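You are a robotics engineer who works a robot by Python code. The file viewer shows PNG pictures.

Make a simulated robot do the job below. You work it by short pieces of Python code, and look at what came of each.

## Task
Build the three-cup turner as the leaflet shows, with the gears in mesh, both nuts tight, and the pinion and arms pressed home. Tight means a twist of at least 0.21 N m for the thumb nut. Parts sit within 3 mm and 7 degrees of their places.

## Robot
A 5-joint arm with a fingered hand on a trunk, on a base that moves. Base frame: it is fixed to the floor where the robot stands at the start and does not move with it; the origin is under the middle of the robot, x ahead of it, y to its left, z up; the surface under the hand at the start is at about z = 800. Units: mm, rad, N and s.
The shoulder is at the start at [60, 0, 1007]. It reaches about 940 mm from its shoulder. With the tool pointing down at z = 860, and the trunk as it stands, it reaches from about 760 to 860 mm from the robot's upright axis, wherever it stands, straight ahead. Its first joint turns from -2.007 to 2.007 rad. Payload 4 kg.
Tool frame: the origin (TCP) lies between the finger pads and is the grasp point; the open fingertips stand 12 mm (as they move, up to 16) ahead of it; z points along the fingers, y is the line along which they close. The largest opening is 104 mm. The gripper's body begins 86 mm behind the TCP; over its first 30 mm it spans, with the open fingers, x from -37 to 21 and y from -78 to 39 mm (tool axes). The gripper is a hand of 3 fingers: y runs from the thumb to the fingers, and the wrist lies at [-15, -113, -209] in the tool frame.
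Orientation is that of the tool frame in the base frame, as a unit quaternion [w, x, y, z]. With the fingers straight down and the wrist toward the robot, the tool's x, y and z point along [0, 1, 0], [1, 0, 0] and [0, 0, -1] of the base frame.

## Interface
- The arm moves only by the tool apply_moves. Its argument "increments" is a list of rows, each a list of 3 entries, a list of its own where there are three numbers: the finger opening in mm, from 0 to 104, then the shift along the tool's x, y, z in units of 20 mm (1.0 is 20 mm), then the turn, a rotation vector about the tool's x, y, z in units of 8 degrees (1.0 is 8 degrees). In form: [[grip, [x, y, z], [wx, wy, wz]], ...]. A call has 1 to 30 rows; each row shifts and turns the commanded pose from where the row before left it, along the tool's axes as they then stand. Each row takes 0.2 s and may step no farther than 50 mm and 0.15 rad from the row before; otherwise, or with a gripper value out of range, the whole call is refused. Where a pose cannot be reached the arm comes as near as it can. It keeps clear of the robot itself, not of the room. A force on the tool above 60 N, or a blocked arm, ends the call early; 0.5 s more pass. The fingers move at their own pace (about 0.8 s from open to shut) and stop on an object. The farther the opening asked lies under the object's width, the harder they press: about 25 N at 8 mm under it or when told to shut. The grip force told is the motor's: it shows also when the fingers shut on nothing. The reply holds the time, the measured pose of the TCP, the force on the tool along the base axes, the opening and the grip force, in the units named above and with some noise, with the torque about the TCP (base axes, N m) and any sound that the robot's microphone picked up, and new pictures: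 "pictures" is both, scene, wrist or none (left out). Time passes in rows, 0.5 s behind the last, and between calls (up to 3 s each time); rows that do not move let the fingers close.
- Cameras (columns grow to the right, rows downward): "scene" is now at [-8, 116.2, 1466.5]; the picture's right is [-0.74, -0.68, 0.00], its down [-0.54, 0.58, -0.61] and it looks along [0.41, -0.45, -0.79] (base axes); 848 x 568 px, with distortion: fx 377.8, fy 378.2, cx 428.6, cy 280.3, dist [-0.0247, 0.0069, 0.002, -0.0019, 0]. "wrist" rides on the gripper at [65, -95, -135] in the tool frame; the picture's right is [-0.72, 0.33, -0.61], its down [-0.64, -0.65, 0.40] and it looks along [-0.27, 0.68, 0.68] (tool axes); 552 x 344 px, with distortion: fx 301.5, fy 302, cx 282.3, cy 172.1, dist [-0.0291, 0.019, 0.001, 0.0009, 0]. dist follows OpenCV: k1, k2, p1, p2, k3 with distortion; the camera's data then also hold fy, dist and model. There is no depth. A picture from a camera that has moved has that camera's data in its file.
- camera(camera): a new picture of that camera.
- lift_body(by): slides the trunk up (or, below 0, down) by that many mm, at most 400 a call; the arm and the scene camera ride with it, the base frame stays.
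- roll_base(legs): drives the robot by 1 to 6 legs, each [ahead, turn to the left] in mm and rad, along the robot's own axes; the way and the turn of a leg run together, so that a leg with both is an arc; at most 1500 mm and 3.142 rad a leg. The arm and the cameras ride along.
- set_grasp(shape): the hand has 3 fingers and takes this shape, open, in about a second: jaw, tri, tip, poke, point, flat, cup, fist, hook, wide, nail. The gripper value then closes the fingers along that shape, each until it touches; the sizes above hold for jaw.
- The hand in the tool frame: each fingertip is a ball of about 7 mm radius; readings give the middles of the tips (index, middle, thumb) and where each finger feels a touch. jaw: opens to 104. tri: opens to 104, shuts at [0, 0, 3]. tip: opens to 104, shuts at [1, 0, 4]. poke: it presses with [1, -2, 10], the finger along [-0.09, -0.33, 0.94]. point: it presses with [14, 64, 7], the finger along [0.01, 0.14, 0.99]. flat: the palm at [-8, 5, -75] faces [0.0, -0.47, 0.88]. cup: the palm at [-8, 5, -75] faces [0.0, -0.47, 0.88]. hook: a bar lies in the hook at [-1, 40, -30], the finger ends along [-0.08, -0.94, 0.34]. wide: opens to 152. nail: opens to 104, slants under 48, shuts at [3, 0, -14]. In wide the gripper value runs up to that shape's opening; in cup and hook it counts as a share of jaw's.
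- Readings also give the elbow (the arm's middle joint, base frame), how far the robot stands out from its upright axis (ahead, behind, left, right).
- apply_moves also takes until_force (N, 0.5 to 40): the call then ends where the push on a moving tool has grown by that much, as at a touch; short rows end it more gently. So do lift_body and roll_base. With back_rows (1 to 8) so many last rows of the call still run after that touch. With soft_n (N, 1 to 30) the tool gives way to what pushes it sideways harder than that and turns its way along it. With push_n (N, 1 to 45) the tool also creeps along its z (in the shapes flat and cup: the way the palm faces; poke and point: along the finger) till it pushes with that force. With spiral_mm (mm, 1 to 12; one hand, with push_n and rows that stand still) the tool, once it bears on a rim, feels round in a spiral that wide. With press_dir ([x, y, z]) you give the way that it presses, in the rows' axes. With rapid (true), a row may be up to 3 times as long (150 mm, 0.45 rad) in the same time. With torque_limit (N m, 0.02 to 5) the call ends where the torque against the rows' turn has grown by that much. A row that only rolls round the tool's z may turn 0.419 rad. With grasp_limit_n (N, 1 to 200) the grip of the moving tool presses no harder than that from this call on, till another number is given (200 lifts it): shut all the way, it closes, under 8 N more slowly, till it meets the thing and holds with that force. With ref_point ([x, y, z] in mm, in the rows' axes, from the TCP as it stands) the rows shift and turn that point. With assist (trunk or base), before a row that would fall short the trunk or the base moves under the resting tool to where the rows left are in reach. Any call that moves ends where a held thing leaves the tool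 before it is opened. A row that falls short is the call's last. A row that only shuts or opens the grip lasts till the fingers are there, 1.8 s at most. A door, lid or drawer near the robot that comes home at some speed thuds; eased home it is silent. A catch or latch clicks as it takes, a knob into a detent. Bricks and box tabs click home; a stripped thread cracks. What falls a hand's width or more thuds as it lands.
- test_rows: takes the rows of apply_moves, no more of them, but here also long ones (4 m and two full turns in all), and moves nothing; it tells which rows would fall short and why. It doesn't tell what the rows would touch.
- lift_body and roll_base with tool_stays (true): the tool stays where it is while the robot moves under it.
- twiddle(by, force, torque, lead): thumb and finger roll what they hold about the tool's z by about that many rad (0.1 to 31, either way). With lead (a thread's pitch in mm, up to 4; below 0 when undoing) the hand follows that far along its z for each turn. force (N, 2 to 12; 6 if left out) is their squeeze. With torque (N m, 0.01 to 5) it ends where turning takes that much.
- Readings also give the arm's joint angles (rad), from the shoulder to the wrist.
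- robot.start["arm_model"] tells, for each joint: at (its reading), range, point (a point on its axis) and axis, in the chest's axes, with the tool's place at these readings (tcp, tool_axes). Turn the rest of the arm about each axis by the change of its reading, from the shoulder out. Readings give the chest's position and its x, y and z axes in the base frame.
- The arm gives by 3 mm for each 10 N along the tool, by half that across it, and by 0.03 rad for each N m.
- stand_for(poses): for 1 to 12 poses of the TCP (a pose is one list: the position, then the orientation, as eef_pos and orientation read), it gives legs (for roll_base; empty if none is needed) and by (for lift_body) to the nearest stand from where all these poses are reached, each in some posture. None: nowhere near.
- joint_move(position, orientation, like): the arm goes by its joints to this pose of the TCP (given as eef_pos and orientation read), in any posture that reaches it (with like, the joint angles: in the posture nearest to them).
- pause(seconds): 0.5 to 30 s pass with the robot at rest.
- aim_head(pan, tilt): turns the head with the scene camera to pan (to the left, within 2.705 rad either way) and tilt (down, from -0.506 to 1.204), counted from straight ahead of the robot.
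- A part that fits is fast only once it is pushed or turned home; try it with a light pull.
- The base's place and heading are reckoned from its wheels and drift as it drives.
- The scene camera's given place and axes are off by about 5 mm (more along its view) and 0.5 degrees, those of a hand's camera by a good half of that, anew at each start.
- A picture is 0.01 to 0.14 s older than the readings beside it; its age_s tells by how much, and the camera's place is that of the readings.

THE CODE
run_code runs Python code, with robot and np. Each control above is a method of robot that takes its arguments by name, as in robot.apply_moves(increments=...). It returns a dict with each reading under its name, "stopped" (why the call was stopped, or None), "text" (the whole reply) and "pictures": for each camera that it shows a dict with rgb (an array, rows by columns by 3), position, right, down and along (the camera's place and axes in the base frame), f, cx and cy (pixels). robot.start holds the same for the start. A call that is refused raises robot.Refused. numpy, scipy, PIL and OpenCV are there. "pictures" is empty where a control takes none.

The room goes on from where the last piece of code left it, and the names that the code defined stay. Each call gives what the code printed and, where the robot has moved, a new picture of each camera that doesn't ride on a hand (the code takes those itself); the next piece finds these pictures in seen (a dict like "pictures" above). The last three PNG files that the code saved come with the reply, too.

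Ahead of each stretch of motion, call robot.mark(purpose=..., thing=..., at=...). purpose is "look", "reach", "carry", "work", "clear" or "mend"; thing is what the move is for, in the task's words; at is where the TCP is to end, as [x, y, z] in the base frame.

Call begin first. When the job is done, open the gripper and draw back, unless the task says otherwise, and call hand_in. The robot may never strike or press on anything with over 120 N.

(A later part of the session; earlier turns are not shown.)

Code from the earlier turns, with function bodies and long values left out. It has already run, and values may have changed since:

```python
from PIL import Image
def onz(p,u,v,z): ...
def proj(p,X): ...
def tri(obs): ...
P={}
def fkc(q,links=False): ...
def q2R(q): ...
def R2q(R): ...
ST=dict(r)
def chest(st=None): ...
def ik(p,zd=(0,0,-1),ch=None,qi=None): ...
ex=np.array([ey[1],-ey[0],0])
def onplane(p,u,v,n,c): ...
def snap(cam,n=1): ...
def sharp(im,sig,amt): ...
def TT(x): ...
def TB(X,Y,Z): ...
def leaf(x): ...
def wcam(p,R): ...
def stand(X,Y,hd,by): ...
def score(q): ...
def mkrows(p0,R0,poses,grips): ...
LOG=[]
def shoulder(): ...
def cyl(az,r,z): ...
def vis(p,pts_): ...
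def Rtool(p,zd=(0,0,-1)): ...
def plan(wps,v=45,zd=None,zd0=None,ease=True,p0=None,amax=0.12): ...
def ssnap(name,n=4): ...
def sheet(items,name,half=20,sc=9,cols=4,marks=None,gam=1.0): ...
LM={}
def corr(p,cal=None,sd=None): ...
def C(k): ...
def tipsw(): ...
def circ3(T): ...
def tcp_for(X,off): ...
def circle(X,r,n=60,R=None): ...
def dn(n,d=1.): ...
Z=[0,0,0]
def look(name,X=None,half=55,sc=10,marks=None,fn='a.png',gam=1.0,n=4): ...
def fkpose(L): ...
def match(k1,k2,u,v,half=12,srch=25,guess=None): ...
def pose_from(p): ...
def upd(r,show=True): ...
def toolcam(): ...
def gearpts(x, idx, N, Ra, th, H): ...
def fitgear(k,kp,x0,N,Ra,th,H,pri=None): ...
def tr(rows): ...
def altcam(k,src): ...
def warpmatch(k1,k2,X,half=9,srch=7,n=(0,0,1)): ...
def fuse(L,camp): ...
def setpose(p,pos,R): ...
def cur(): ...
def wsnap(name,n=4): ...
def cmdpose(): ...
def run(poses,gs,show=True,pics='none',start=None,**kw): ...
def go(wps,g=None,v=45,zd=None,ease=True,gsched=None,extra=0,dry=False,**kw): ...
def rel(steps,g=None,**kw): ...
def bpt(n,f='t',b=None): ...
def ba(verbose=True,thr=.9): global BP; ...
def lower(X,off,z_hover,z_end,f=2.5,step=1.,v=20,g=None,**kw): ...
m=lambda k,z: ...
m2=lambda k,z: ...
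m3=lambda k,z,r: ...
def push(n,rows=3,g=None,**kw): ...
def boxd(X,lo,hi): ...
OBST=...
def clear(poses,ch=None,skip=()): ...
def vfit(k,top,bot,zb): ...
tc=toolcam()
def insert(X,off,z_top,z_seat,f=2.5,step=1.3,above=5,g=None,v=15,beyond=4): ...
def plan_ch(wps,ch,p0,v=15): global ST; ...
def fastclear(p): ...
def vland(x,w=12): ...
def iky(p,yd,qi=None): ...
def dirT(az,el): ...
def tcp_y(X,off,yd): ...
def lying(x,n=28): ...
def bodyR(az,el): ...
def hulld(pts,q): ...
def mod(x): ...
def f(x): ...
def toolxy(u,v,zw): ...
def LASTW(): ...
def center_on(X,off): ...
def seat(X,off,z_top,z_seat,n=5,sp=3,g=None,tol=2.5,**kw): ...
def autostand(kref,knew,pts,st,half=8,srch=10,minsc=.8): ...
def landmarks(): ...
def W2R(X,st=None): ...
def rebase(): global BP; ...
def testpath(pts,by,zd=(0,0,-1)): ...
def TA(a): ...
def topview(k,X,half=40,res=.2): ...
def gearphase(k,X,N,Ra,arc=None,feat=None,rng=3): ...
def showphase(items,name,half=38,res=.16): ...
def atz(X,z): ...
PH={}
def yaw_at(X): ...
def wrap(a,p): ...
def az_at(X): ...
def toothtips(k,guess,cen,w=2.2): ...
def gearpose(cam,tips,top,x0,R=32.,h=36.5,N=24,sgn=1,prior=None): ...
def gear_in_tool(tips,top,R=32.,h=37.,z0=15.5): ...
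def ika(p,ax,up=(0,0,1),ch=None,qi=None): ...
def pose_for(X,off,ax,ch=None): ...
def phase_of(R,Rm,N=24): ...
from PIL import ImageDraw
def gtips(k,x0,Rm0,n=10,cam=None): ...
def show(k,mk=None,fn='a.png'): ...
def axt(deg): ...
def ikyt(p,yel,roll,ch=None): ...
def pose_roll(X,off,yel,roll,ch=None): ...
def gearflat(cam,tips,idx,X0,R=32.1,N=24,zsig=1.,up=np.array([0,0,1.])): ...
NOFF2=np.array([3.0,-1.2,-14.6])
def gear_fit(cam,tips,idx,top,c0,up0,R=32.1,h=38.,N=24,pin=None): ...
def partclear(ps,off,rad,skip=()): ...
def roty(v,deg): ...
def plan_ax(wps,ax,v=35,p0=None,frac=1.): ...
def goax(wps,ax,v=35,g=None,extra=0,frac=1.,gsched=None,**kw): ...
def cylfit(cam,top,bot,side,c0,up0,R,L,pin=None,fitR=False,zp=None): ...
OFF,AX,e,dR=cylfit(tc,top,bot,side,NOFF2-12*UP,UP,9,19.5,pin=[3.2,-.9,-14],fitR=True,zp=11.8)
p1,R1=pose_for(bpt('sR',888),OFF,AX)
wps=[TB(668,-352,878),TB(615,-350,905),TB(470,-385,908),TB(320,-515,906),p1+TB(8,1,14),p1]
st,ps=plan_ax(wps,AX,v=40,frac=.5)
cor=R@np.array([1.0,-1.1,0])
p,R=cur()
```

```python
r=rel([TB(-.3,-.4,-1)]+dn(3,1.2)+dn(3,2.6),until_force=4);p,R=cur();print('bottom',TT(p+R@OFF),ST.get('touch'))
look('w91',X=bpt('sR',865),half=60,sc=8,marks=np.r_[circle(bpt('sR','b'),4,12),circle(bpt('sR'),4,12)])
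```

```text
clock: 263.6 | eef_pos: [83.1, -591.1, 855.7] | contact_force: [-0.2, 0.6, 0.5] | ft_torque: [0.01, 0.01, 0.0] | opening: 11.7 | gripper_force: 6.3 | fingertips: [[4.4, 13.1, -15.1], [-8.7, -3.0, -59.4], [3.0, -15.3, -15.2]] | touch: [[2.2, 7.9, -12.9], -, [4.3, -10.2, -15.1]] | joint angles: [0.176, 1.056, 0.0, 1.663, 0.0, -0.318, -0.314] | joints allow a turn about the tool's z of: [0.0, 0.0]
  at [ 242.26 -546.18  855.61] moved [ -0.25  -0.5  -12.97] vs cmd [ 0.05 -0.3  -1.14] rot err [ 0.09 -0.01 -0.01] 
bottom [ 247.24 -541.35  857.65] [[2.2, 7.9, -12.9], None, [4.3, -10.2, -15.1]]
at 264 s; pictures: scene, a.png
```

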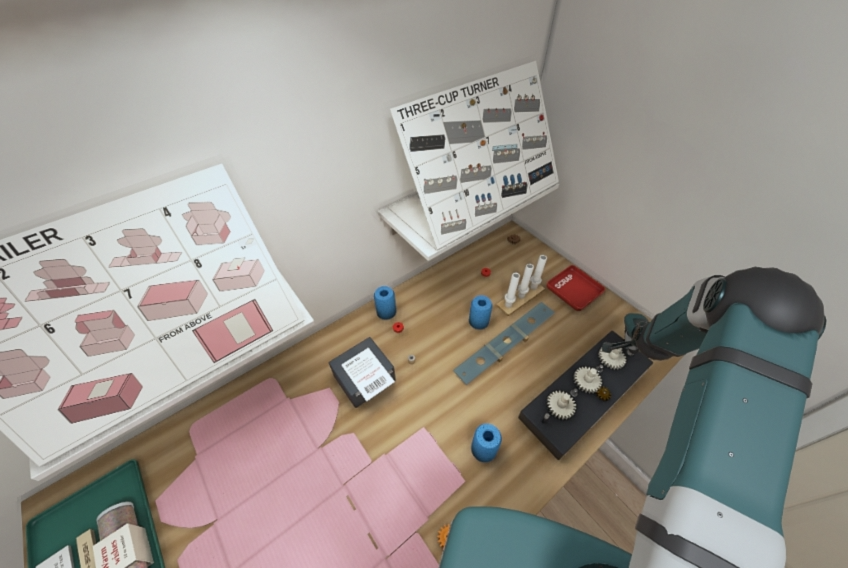

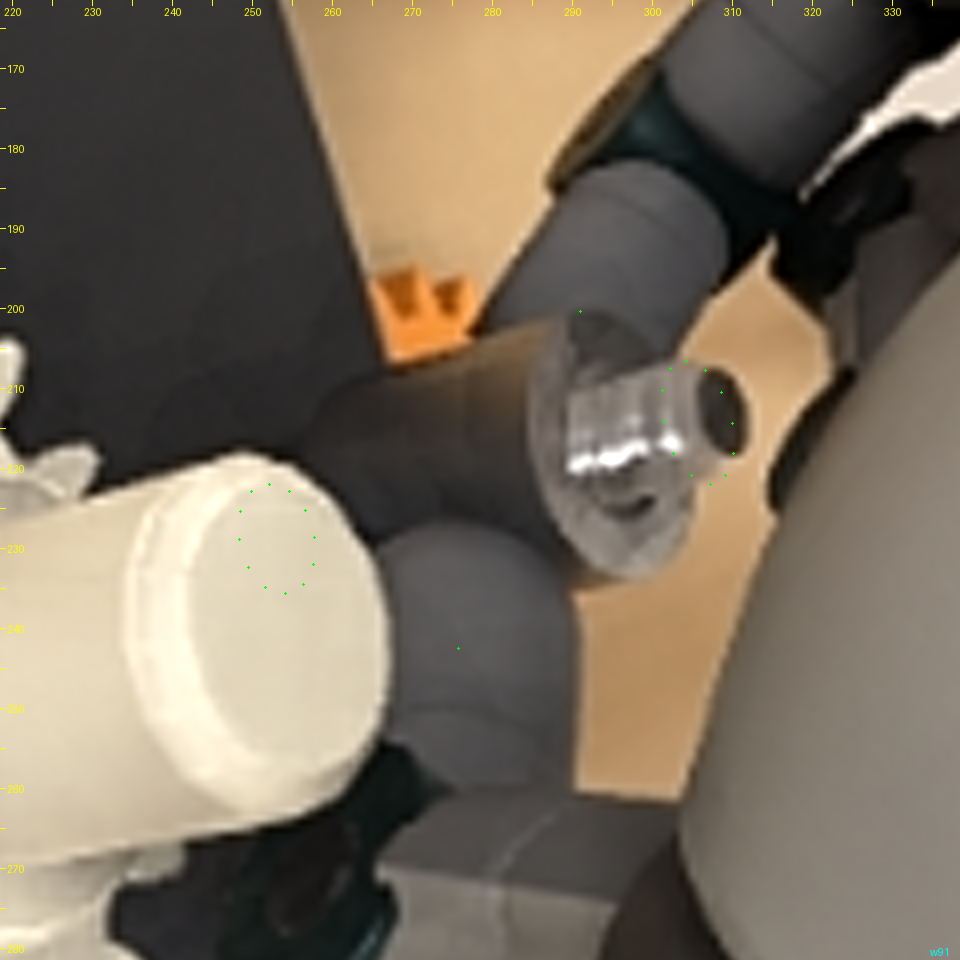

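```python
robot.mark(purpose='clear',thing='spacer',at=(p+[0,0,52]).tolist())
r=rel([Z,[0,0,8],[0,0,22],[0,0,22]],g=24);print(r['text'] if 'heard' in r else '')
wsnap('w92');c=C('w92');u,v=proj(c,bpt('sR',850))[0]
sheet([('w92',u+10,v,proj(c,np.r_[circle(bpt('sR','b'),9,16),circle(bpt('sR',864.8),9,16)]))],'a.png',half=60,sc=8,gam=.8);show('w92',fn='b.png')
```

```text
clock: 265.5 | eef_pos: [85.1, -593.0, 907.8] | contact_force: [0.6, -1.3, 1.1] | ft_torque: [0.02, 0.02, -0.04] | opening: 24.7 | gripper_force: 0.1 | fingertips: [[2.9, 19.9, -14.1], [-9.4, -3.4, -47.4], [2.1, -19.9, -14.8]] | joint angles: [0.176, 0.929, 0.0, 1.721, 0.0, -0.248, -0.314] | joints allow a turn about the tool's z of: [0.0, 0.0]
  at [ 242.76 -547.5   907.6 ] moved [ 0.5  -1.32 51.99] vs cmd [ 0.73 -1.54 -1.37] rot err [0.15 0.01 0.02]
at 266 s; pictures: scene, a.png, b.png
```

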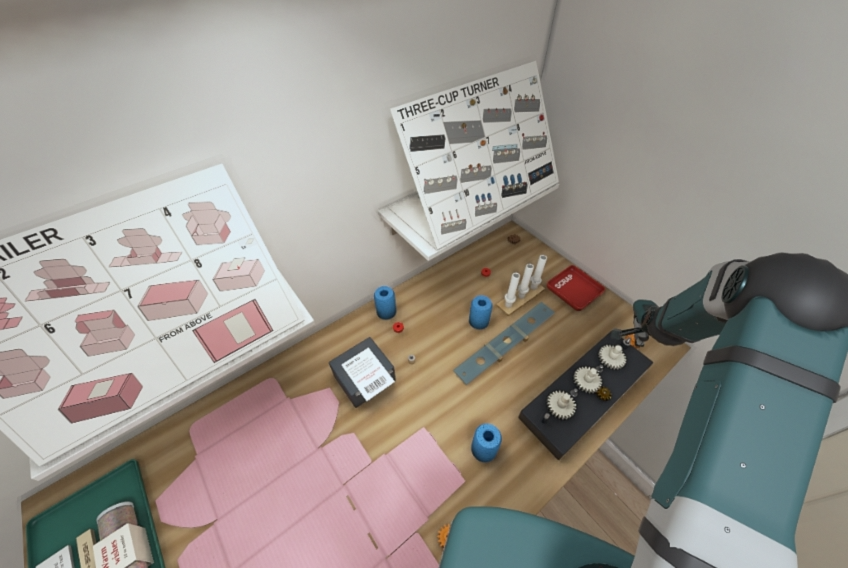

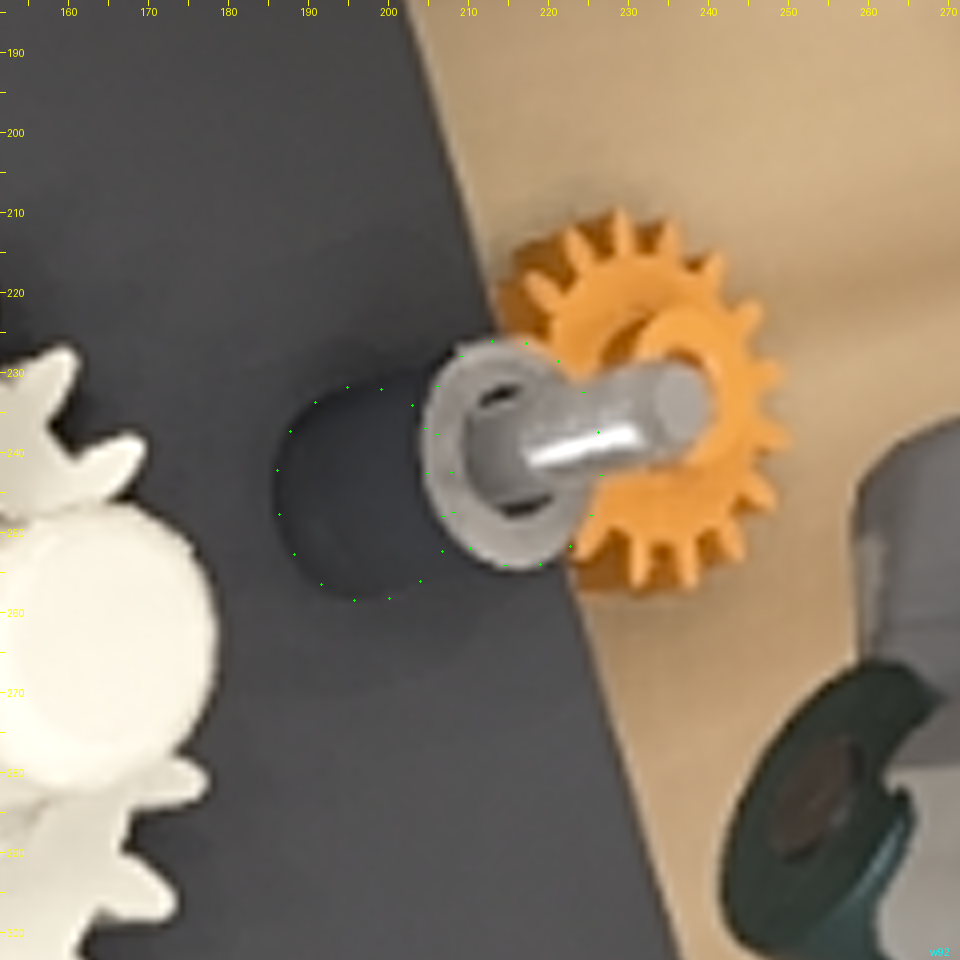

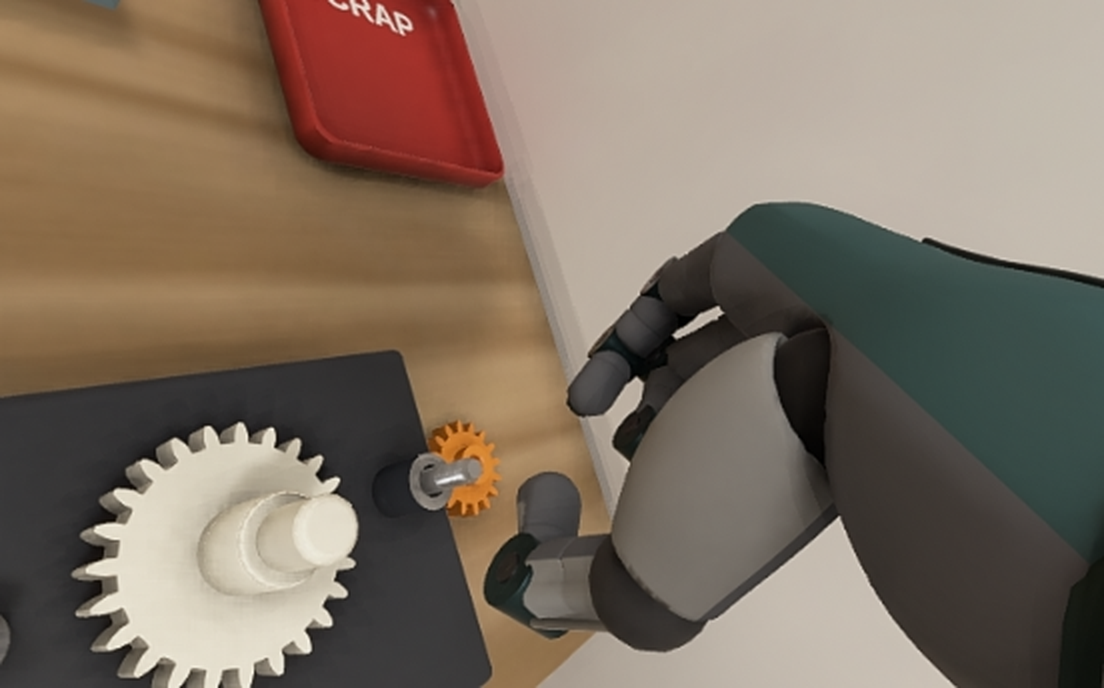

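```python
c=C('w92')
tI=np.array([(217,218),(222.5,211.8),(229,209.5),(235.3,211),(241.2,215),(246,221.3),(249,229.7),(249.7,238.3),(248,246.3),(243.7,253),(237.8,256.7),(231,256.7),(224.5,253.3)])
for R_ in (22,22.5):
    Xc,ph,res,a0=gearflat(c,tI,-np.arange(13),TB(243,-610,809.7),R=R_,N=16,zsig=1);print(R_,TT(Xc),ph,np.abs(res).max())
ORR=Xc;PH['orR']=ph
print('base end',TT(onz(c,203,185,845.3)),TT(onz(c,236,300,845.3)),'corner',TT(onz(c,199,175.5,845.3)),TT(onz(c,245,338,845.3)))
print('wall foot',TT(onz(c,255,95,799.7)),TT(onz(c,300,250,799.7)),'table edge',TT(onz(c,270,342,799.7)),TT(onz(c,290,325,799.7)))
mk=np.r_[circle(atz(Xc,809.7),9,16),circle(atz(Xc,814.7),9,16)]
u,v=proj(c,Xc)[0];u2,v2=proj(C('w88'),Xc)[0];u3,v3=proj(C('w50'),LM['idl2'])[0]
sheet([('w92',u,v,proj(c,mk)),('w88',u2,v2,proj(C('w88'),mk)),('w50',u3,v3)],'a.png',half=28,sc=9,cols=3)
S1=atz(LM['sp1'],812);print(TT(S1),TT(onz(C('w54'),264.3,124.7,819.2)))
```

```text
22 [ 242.32 -610.53  809.45] -8.172245445879014 0.613210219002724
22.5 [ 242.06 -613.85  805.95] -8.163624744570825 0.6819196126168663
base end [ 286.29 -562.04  845.3 ] [ 200.09 -559.65  845.3 ] corner [ 293.87 -561.06  845.3 ] [ 173.87 -557.19  845.3 ]
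wall foot [ 397.76 -729.82  799.7 ] [ 191.32 -716.72  799.7 ] table edge [ 131.93 -622.66  799.7 ] [ 129.81 -657.27  799.7 ]
[ 584.24 -105.18  812.  ] [ 587.31 -105.19  819.2 ]
at 266 s; pictures: a.png
```

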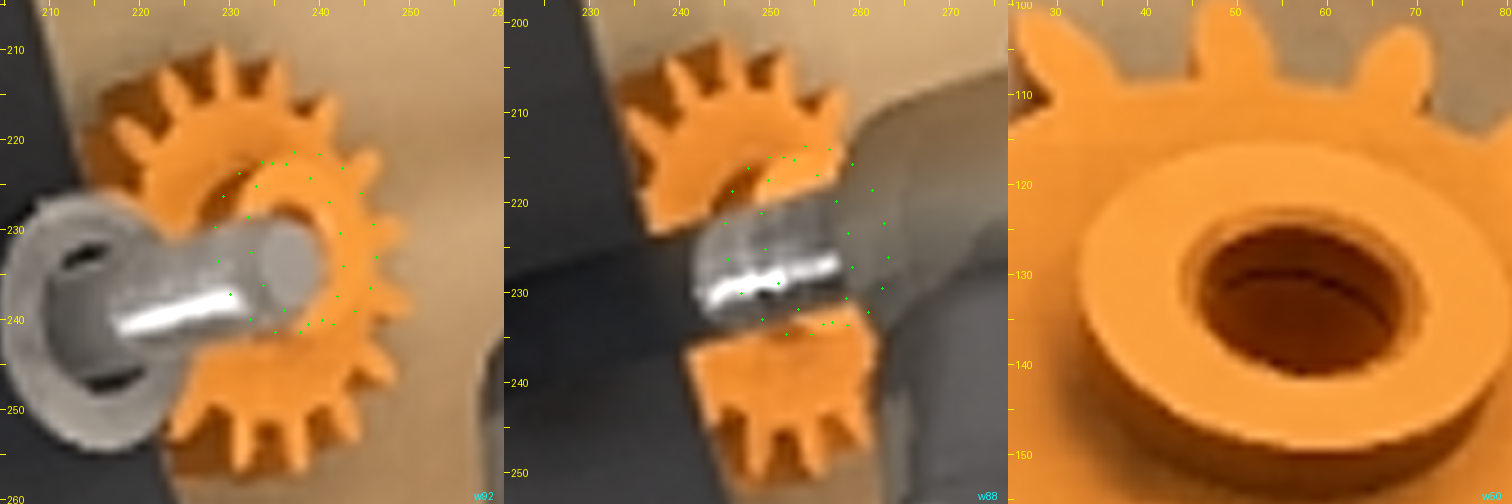

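```python
OBST.pop('sp2');OBST['sR']=([238,-551,800],[256,-533,884])
S1=TB(585.8,-105.2,812);DOWN=np.array([0,0,-1.]);UP=axt(-3)
pg,Rg=pose_for(S1,NOFF2,UP);pa=pg+[0,0,28]
wps=[TB(320,-505,914),TB(450,-300,890),TB(565,-130,845),pa];st,ps=plan_ax(wps,UP,v=48);cl=clear(ps);print(len(ps),cl)
if min(v[0] for k,v in cl.items())>=12:
    robot.mark(purpose='reach',thing='spacer',at=pg.tolist())
    r=goax(wps,UP,v=48,g=27,extra=1)
    look('w93',X=atz(S1,822),half=50,sc=9,marks=np.r_[circle(atz(S1,819.2),9,16),circle(atz(S1,799.7),9,16)])
```

```text
15 {'sR': (33, 1, [262.0, -537.0, 911.0]), 'gR': (22, 3, [262.0, -537.0, 911.0]), 'foam1': (35, 2, [472.0, -271.0, 885.0]), 'box': (38, 6, [585.0, -108.0, 825.0])}
clock: 269.0 | eef_pos: [534.9, -263.6, 827.2] | contact_force: [-0.5, -0.4, -0.3] | ft_torque: [0.01, -0.01, 0.01] | opening: 26.5 | gripper_force: 0.1 | fingertips: [[3.6, 20.3, -13.4], [-9.2, -4.4, -46.8], [1.7, -21.1, -15.0]] | joint angles: [-0.761, 1.073, 0.0, 1.693, 0.0, -0.216, 0.002] | joints allow a turn about the tool's z of: [0.0, 0.0]
  at [ 586.44 -108.19  826.34] moved [343.69 439.31 -81.26] vs cmd [1.05 0.01 0.98] rot err [0.12 0.04 0.05]
at 269 s; pictures: scene, a.png
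```

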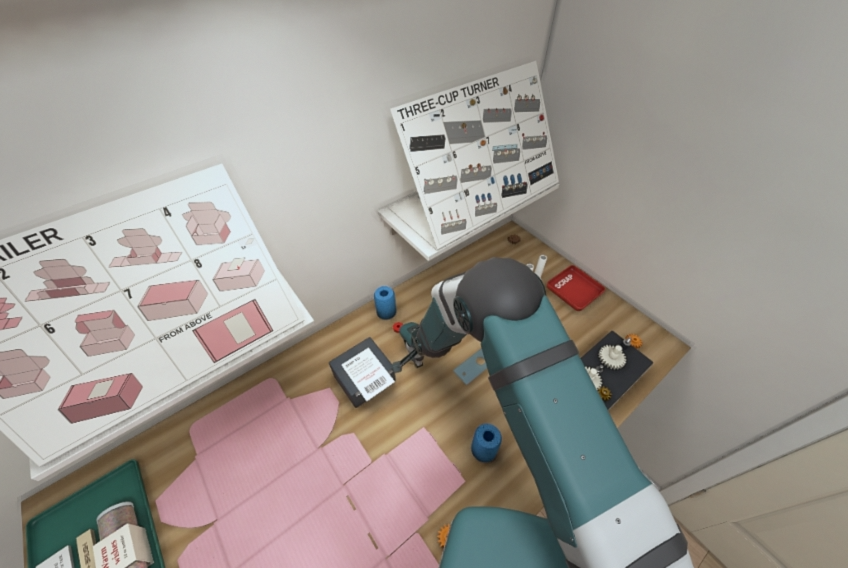

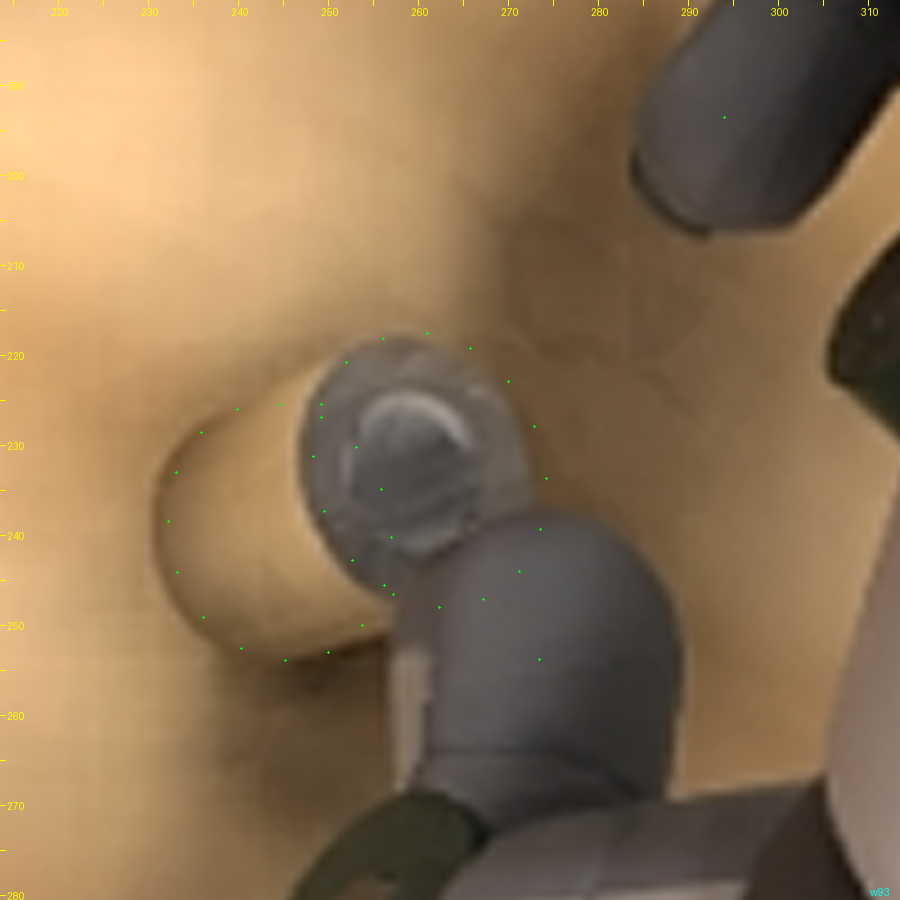

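```python
c=C('w93');Xs=onz(c,259.5,232.8,819.2);print(TT(Xs),TT(S1));S1=atz(Xs,812)
pg,Rg=pose_for(S1,NOFF2,UP);r=goax([pg],UP,v=10,g=27,extra=1);print(ST.get('touch'))
look('w94',X=atz(S1,815),half=50,sc=9,marks=np.r_[circle(atz(S1,819.2),9,16),circle(atz(S1,799.7),9,16)]);p,R=cur();print(R.T@(S1-p),TT(p+R@NOFF2))
```

```text
[ 585.12 -103.79  819.2 ] [ 585.8 -105.2  812. ]
clock: 270.3 | eef_pos: [536.8, -262.5, 798.3] | contact_force: [-0.4, -0.1, -0.6] | ft_torque: [-0.03, 0.02, 0.02] | opening: 26.5 | gripper_force: 0.1 | fingertips: [[3.6, 20.3, -13.4], [-9.2, -4.4, -46.8], [1.7, -21.1, -15.0]] | joint angles: [-0.763, 1.15, 0.0, 1.648, 0.0, -0.248, 0.003] | joints allow a turn about the tool's z of: [0.0, 0.0]
  at [ 586.7  -106.86  797.33] moved [  0.25   1.33 -29.01] vs cmd [ 1.98 -0.06 -0.03] rot err [0.06 0.07 0.14] 
None
[  2.53  -3.14 -14.52] [ 587.12 -103.88  811.97]
at 270 s; pictures: scene, a.png
```

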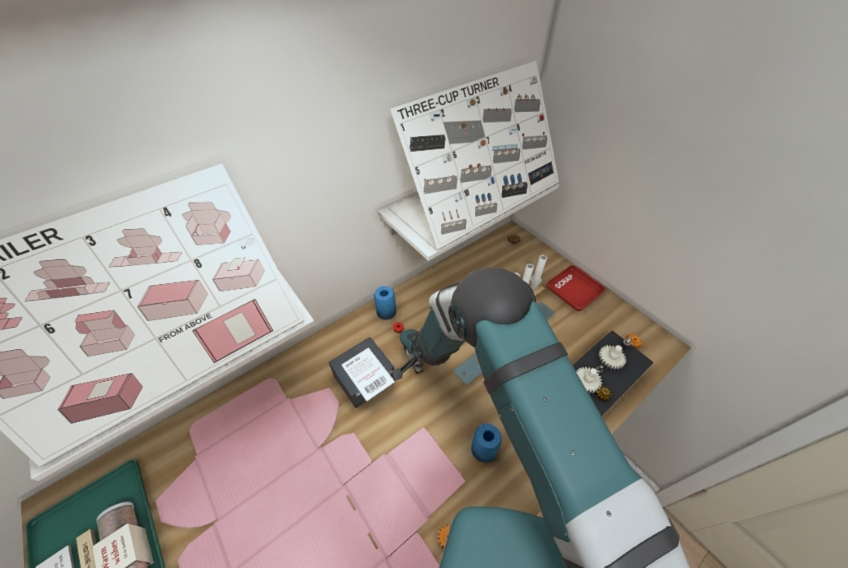

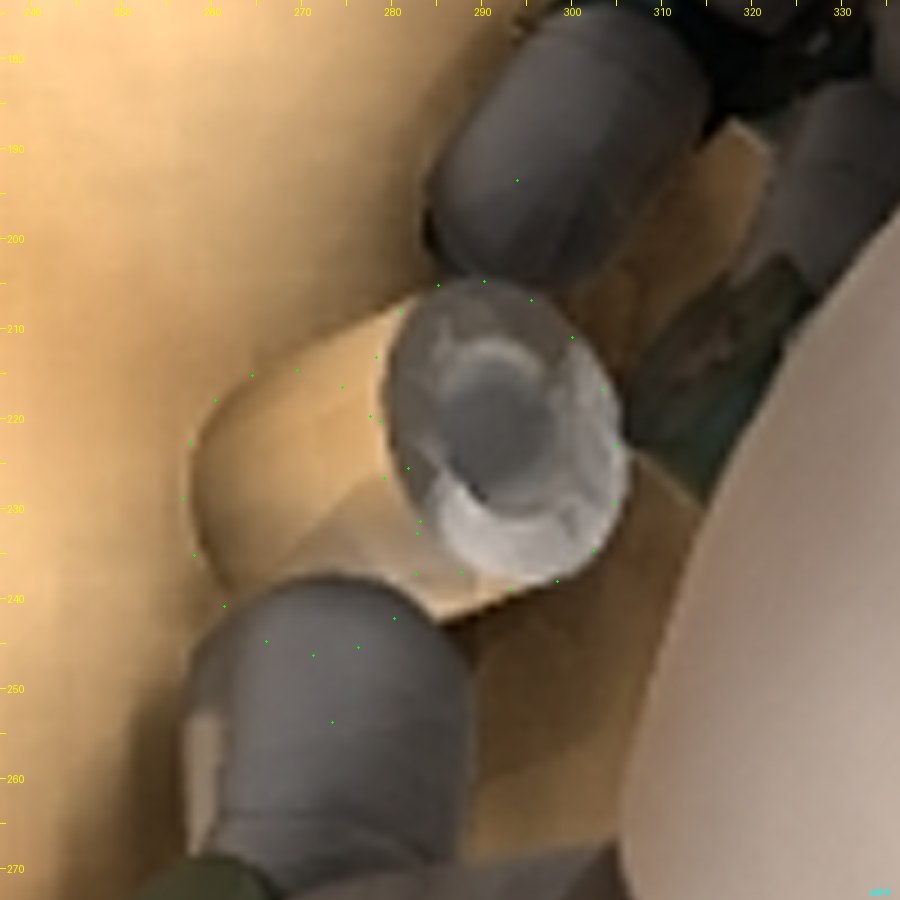

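```python
r=rel([Z,Z,Z],g=0,grasp_limit_n=6);print(ST.get('touch'))
assert ST['gripper_force']>5
robot.mark(purpose='carry',thing='spacer',at=bpt('sL',843).tolist())
r=robot.lift_body(by=75);upd(r);print(TT(cur()[0]),chest()[0],ST.get('touch'))
wsnap('w95');sheet([('w95',280,222)],'a.png',half=40,sc=11)
```

```text
clock: 272.2 | eef_pos: [534.3, -261.6, 797.3] | contact_force: [0.9, 0.3, 0.4] | mean force: [0.04, 0.03, 0.01] | ft_torque: [0.01, 0.01, -0.04] | opening: 12.3 | gripper_force: 5.8 | fingertips: [[4.1, 13.6, -12.4], [-8.8, -4.2, -56.4], [3.8, -14.8, -15.1]] | touch: [[3.7, 8.4, -11.6], -, [3.1, -8.8, -14.7]] | joint angles: [-0.761, 1.148, 0.0, 1.653, 0.0, -0.251, 0.003] | joints allow a turn about the tool's z of: [0.0, 0.0]
  at [ 584.72 -107.19  797.39] moved [-1.98 -0.33  0.07] vs cmd [-0.14 -0.48 -0.05] rot err [0.03 0.08 0.21] 
[[3.7, 8.4, -11.6], None, [3.1, -8.8, -14.7]]
clock: 273.7 | eef_pos: [534.5, -262.8, 872.0] | contact_force: [-0.8, 0.7, 0.2] | ft_torque: [0.01, -0.01, 0.0] | opening: 12.3 | gripper_force: 6.6 | fingertips: [[4.1, 13.6, -12.4], [-9.3, -3.6, -58.1], [3.8, -14.8, -15.1]] | touch: [[2.8, 8.1, -11.8], -, [2.6, -8.5, -15.2]] | joint angles: [-0.763, 1.154, 0.0, 1.648, 0.0, -0.253, 0.003]
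[ 586.19 -107.53  871.69] [  16.8   86.7 1304.7] [[2.8, 8.1, -11.8], None, [2.6, -8.5, -15.2]]
at 274 s; pictures: scene, a.png
```

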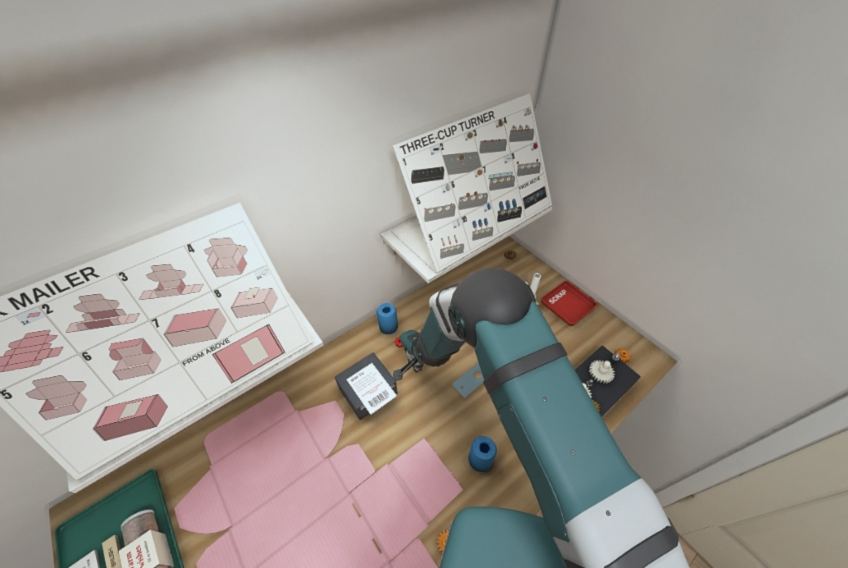

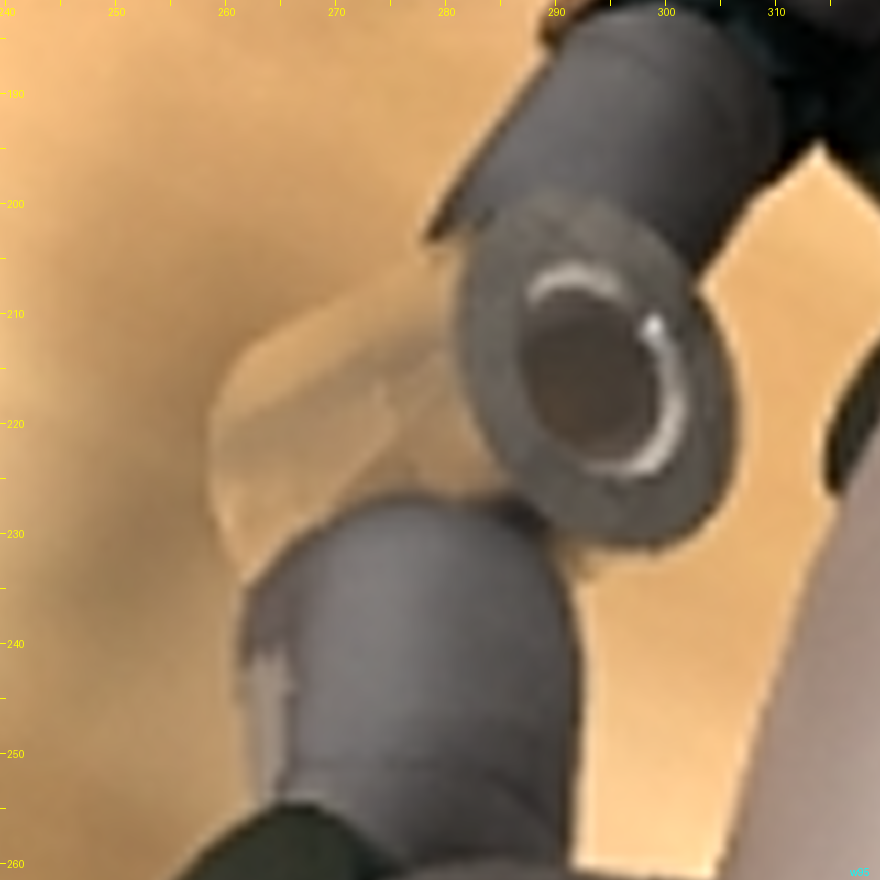

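```python
top=[(280.7,212),(282.5,203.5),(290,198.8),(298,202),(303.5,208.5),(306.7,219),(304.5,227.5),(297,231.7),(289,229),(283,221)];bot=[(258.3,222),(259.5,216.5),(262.5,213),(259.3,228.5),(261.3,233)];side=[(270,209),(277,205),(293,234)]
OFF,AX,e,dR=cylfit(tc,top,bot,side,NOFF2-12*UP,UP,9,19.5,pin=[3.6,-.6,-13.8],fitR=True,zp=11.5);print(OFF,AX,UP,e,dR)
p1,R1=pose_for(bpt('sL',888),OFF,AX);print(TT(p1),ik(p1,R1[:,2])[0])
wps=[TB(450,-175,892),p1+TB(14,2,9),p1]
st,ps=plan_ax(wps,AX,v=40,frac=.5);cl=clear(ps);print(len(ps),cl,partclear(ps,OFF,9))
print('seated',clear([pose_for(bpt('sL',845.3),OFF,AX)]))
if min(v[0] for k,v in cl.items() if k!='sL')>=10:
    r=goax(wps,AX,v=40,frac=.5,extra=1);print(ST.get('touch'))
    p,R=cur();print(TT(p+R@OFF),TT(bpt('sL')))
    look('w96',X=bpt('sL',880),half=50,sc=9,marks=np.r_[circle(bpt('sL','b'),4,12),circle(bpt('sL'),4,12),circle(p+R@OFF,9,16),circle(p+R@(OFF+19.5*AX),9,16)],gam=.7)
```

```text
[ 3.65 -0.49 -3.36] [-0.01  0.01 -1.  ] [ 0.   -0.05 -1.  ] 0.19411090129145717 -0.15886535011066408
[ 252.69 -228.03  884.69] [-0.14  1.05  2.42 -0.98 -0.02]
12 {'sL': (9, 0, [253.0, -228.0, 885.0]), 'gL': (25, 2, [253.0, -228.0, 885.0]), 'gLh': (32, 0, [253.0, -228.0, 885.0]), 'gLd': (35, 0, [253.0, -228.0, 885.0])} {'sL': (4, [255.0, -225.0, 888.0])}
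seated {'base': (2, 1, [253.0, -228.0, 842.0]), 'sL': (1, 0, [253.0, -228.0, 842.0]), 'gL': (5, 5, [253.0, -228.0, 842.0]), 'gLh': (16, 4, [253.0, -228.0, 842.0]), 'gLd': (1, 2, [253.0, -228.0, 842.0])}
clock: 276.5 | eef_pos: [180.7, -288.9, 883.7] | contact_force: [-0.4, 0.3, -1.0] | ft_torque: [-0.03, -0.04, 0.02] | opening: 12.2 | gripper_force: 5.2 | fingertips: [[4.1, 13.6, -12.4], [-9.3, -3.6, -58.1], [3.8, -14.8, -15.1]] | touch: [[2.4, 8.2, -13.1], -, [3.2, -8.8, -15.3]] | joint angles: [-0.145, 1.054, 0.0, 2.41, 0.0, -0.977, -0.016] | joints allow a turn about the tool's z of: [0.0, 0.0]
  at [ 253.71 -228.56  883.64] moved [-332.48 -121.03   11.94] vs cmd [ 1.02 -0.53 -1.05] rot err [ 0.08  0.07 -0.03] 
[[2.4, 8.2, -13.1], None, [3.2, -8.8, -15.3]]
[ 256.22 -225.82  886.96] [ 255.2  -225.28  883.01]
at 277 s; pictures: scene, a.png
```

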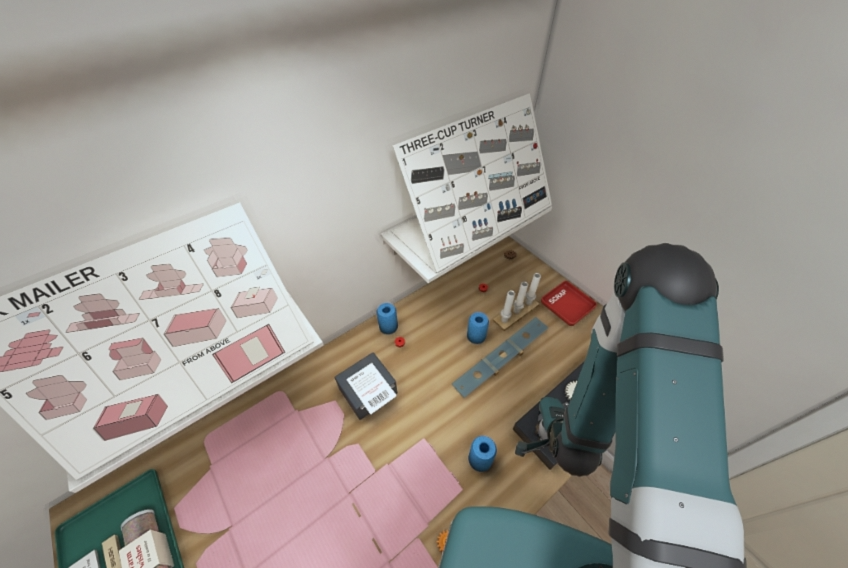

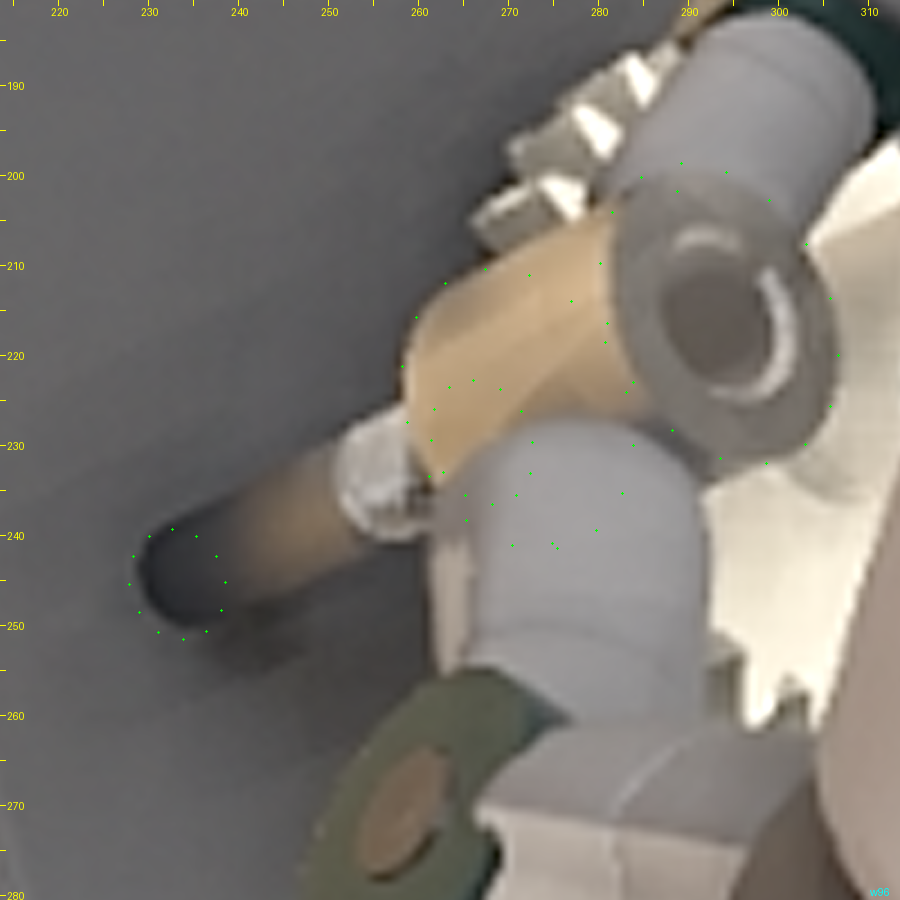

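```python
c=C('w96');uv=proj(c,bpt('sL','b'))[0];d_=onz(c,uv[0]+1.0,uv[1]-1.3,845.3)-bpt('sL','b');print(TT(d_))
cor=bpt('sL')+d_-(p+R@OFF)+R@[.3,-.4,0];cor[2]=0;print(TT(cor))
robot.mark(purpose='work',thing='spacer',at=(p-[0,0,38]).tolist())
r=rel([cor*.7+[0,0,-1.2]]+dn(5,1.2)+dn(2,3.5)+dn(4,1.5)+dn(4,4),until_force=3);p,R=cur();print('bottom',TT(p+R@OFF),ST.get('touch'))
look('w97',X=p+R@OFF,half=60,sc=8,marks=np.r_[circle(bpt('sL','b'),4,12),circle(bpt('sL'),4,12)],gam=.7)
```

```text
[ 0.6  -1.02  0.02]
[-0.44  0.01  0.  ]
clock: 280.1 | eef_pos: [182.1, -289.5, 848.7] | contact_force: [-0.1, 2.3, 0.5] | ft_torque: [-0.04, 0.01, -0.02] | opening: 11.8 | gripper_force: 5.7 | fingertips: [[2.7, 12.1, -12.9], [-9.3, -3.6, -58.1], [3.8, -14.8, -15.1]] | touch: [[3.1, 8.1, -12.2], -, [2.8, -9.3, -15.2]] | joint angles: [-0.141, 1.175, 0.0, 2.33, 0.0, -1.019, -0.017] | joints allow a turn about the tool's z of: [0.0, 0.0]
  at [ 253.59 -229.08  848.1 ] moved [ -0.11  -0.52 -35.54] vs cmd [ 1.06 -0.82 -0.24] rot err [0.05 0.01 0.03] 
bottom [ 256.11 -226.34  851.41] [[3.1, 8.1, -12.2], None, [2.8, -9.3, -15.2]]
at 280 s; pictures: scene, a.png
```

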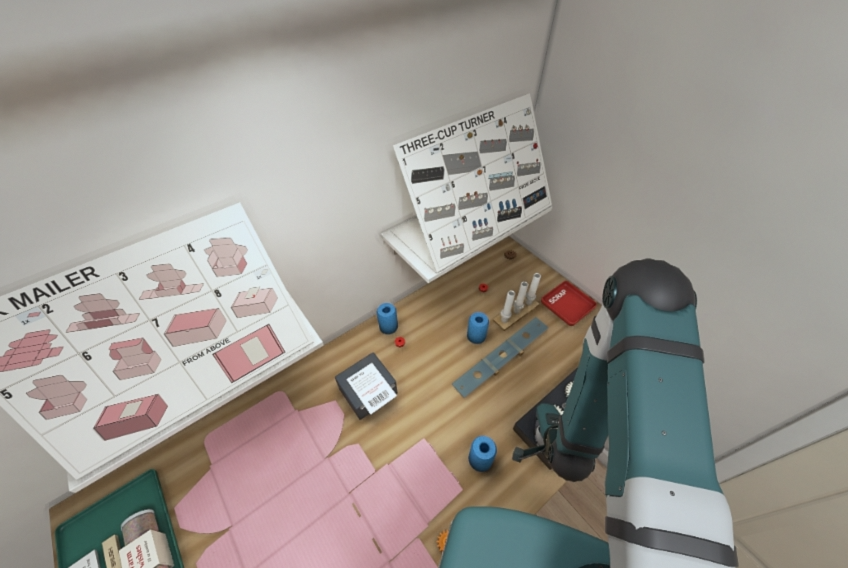

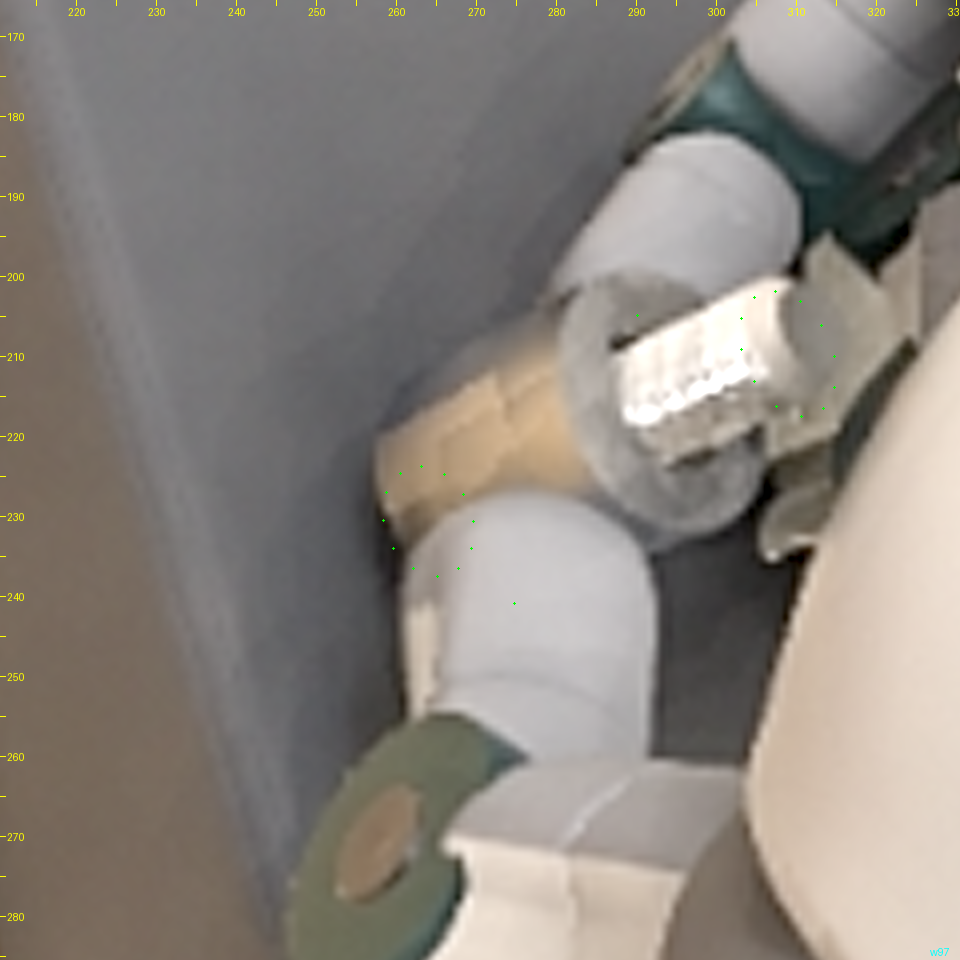

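```python
robot.mark(purpose='clear',thing='spacer',at=(p+[0,0,60]).tolist())
r=rel([Z,[0,0,8],[0,0,22],[0,0,22],[0,0,8]],g=24)
wsnap('w98');c=C('w98');u,v=proj(c,bpt('sL',850))[0]
sheet([('w98',u+10,v,proj(c,np.r_[circle(bpt('sL','b'),9,16),circle(bpt('sL',864.8),9,16)]))],'a.png',half=50,sc=7,gam=.8)
ks=[k for k in P if P[k].get('cam')=='scene' or not k.startswith('w')];print(ks)
for k in ks:
    print(k,P[k].get('stand'),TT(np.array(P[k]['position'])).round(),TT(np.array(P[k]['along'])).round(2))
seenpos=None
for L in LOG:
    x_=L.get('robot x, y, heading')
    if x_!=seenpos: print(L.get('clock'),x_,TT(np.array([x_[0],x_[1],0])).round(),np.degrees(x_[2]-np.arctan2(ex[1],ex[0])).round(1));seenpos=x_
```

```text
clock: 281.6 | eef_pos: [179.4, -287.8, 908.5] | contact_force: [-0.1, 0.2, 0.9] | ft_torque: [0.02, -0.04, -0.02] | opening: 25.2 | gripper_force: 0.1 | fingertips: [[3.2, 19.6, -14.4], [-8.6, -4.1, -47.6], [2.7, -19.8, -14.7]] | joint angles: [-0.138, 0.967, 0.0, 2.466, 0.0, -0.946, -0.019] | joints allow a turn about the tool's z of: [0.0, 0.0]
  at [ 250.94 -228.58  908.34] moved [-2.65  0.51 60.24] vs cmd [-1.43  0.06 -0.4 ] rot err [-0.02 -0.09  0.05] 
['s0', 's1', 's2', 's3', 's4', 's5', 's6', 's7', 's8a', 's8', 's9', 's10', 's11', 's12', 's13', 's14', 's15']
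s0 0 [ -39.  110. 1466.] [ 0.52 -0.32 -0.79]
s1 0 [ -25.   95. 1522.] [ 0.79 -0.54 -0.3 ]
s2 1 [ 238.   67. 1602.] [ 0.51 -0.42 -0.75]
s3 1 [ 238.   67. 1602.] [ 0.51 -0.42 -0.75]
s4 1 [ 238.   67. 1602.] [ 0.51 -0.42 -0.75]
s5 1 [ 238.   67. 1765.] [ 0.51 -0.42 -0.75]
s6 1 [ 238.   67. 1765.] [ 0.51 -0.42 -0.75]
s7 1 [ 238.   67. 1616.] [ 0.51 -0.42 -0.75]
s8a 1 [ 238.   68. 1616.] [ 0.51 -0.42 -0.75]
s8 1 [ 238.   67. 1616.] [ 0.51 -0.42 -0.75]
s9 1 [ 238.   67. 1616.] [ 0.51 -0.42 -0.75]
s10 1 [ 238.   67. 1616.] [ 0.51 -0.42 -0.75]
s11 2 [ 173.  177. 1616.] [ 0.51 -0.42 -0.75]
s12 2 [ 173.  177. 1834.] [ 0.51 -0.42 -0.75]
s13 2 [ 173.  177. 1834.] [ 0.51 -0.42 -0.75]
s14 2 [ 175.  178. 1793.] [ 0.51 -0.42 -0.75]
s15 2 [ 172.  177. 1694.] [ 0.51 -0.42 -0.75]
3.5 [-0.5, 0.1, -0.002] [-1. -0.  0.] 15.7
7.2 [48.6, -36.2, -1.314] [ 57. -22.   0.] -59.5
9.0 [48.5, -36.2, -1.314] [ 57. -22.   0.] -59.5
148.7 [18.1, 89.0, -1.319] [-7. 91.  0.] -59.8
152.4 [18.1, 88.9, -1.319] [-7. 90.  0.] -59.8
at 282 s; pictures: scene, a.png
```

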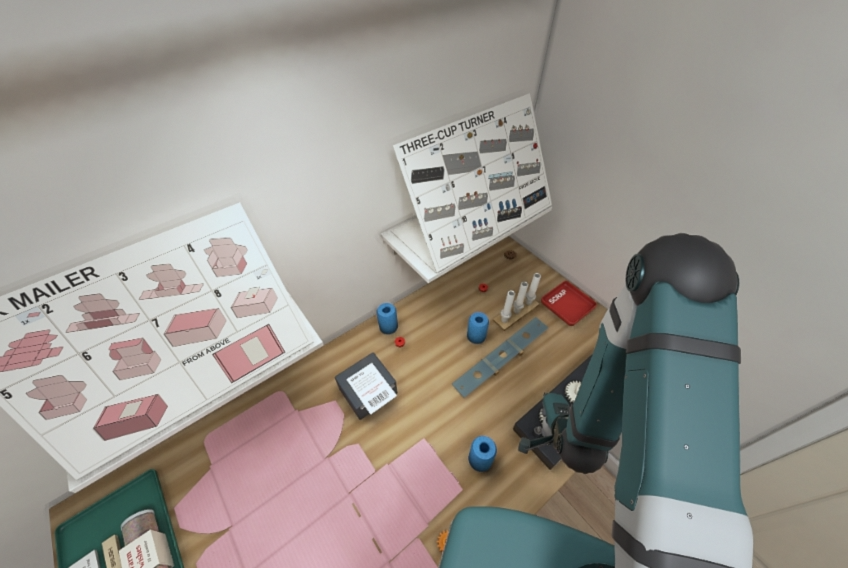

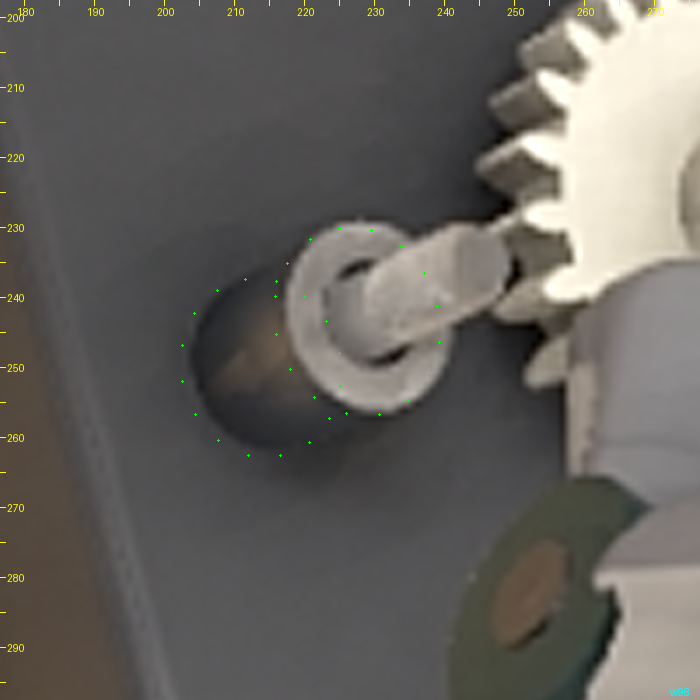

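```python
ssnap('s16')
def draw(k,polys,fn,sc=1.5):
    im=Image.fromarray(P[k]['rgb']);im=im.resize((int(im.width*sc),int(im.height*sc)),Image.LANCZOS);d=ImageDraw.Draw(im);c=C(k) if P[k].get('cam') else P[k]
    for pl,col in polys:
        pl=np.array(pl);ok=(pl-np.array(c['position']))@np.array(c['along'])>100;uv=proj(c,pl[ok])*sc
        for u,v in uv:
            if -50<u<im.width+50 and -50<v<im.height+50: d.ellipse([u-1.5,v-1.5,u+1.5,v+1.5],fill=col)
    im.save(fn)
fp=[(circle(TB(-72,-348,0),326,90),(0,255,0)),([TB(x_,-712-.03*(x_+72),0) for x_ in range(-600,800,20)],(255,0,0)),([TB(135,-716,z_) for z_ in range(0,800,20)],(0,0,255))]
draw('s0',fp,'a.png');draw('s12',fp,'b.png');draw('s2',fp,'c.png')
```

```text
at 282 s; pictures: a.png, b.png, c.png
```

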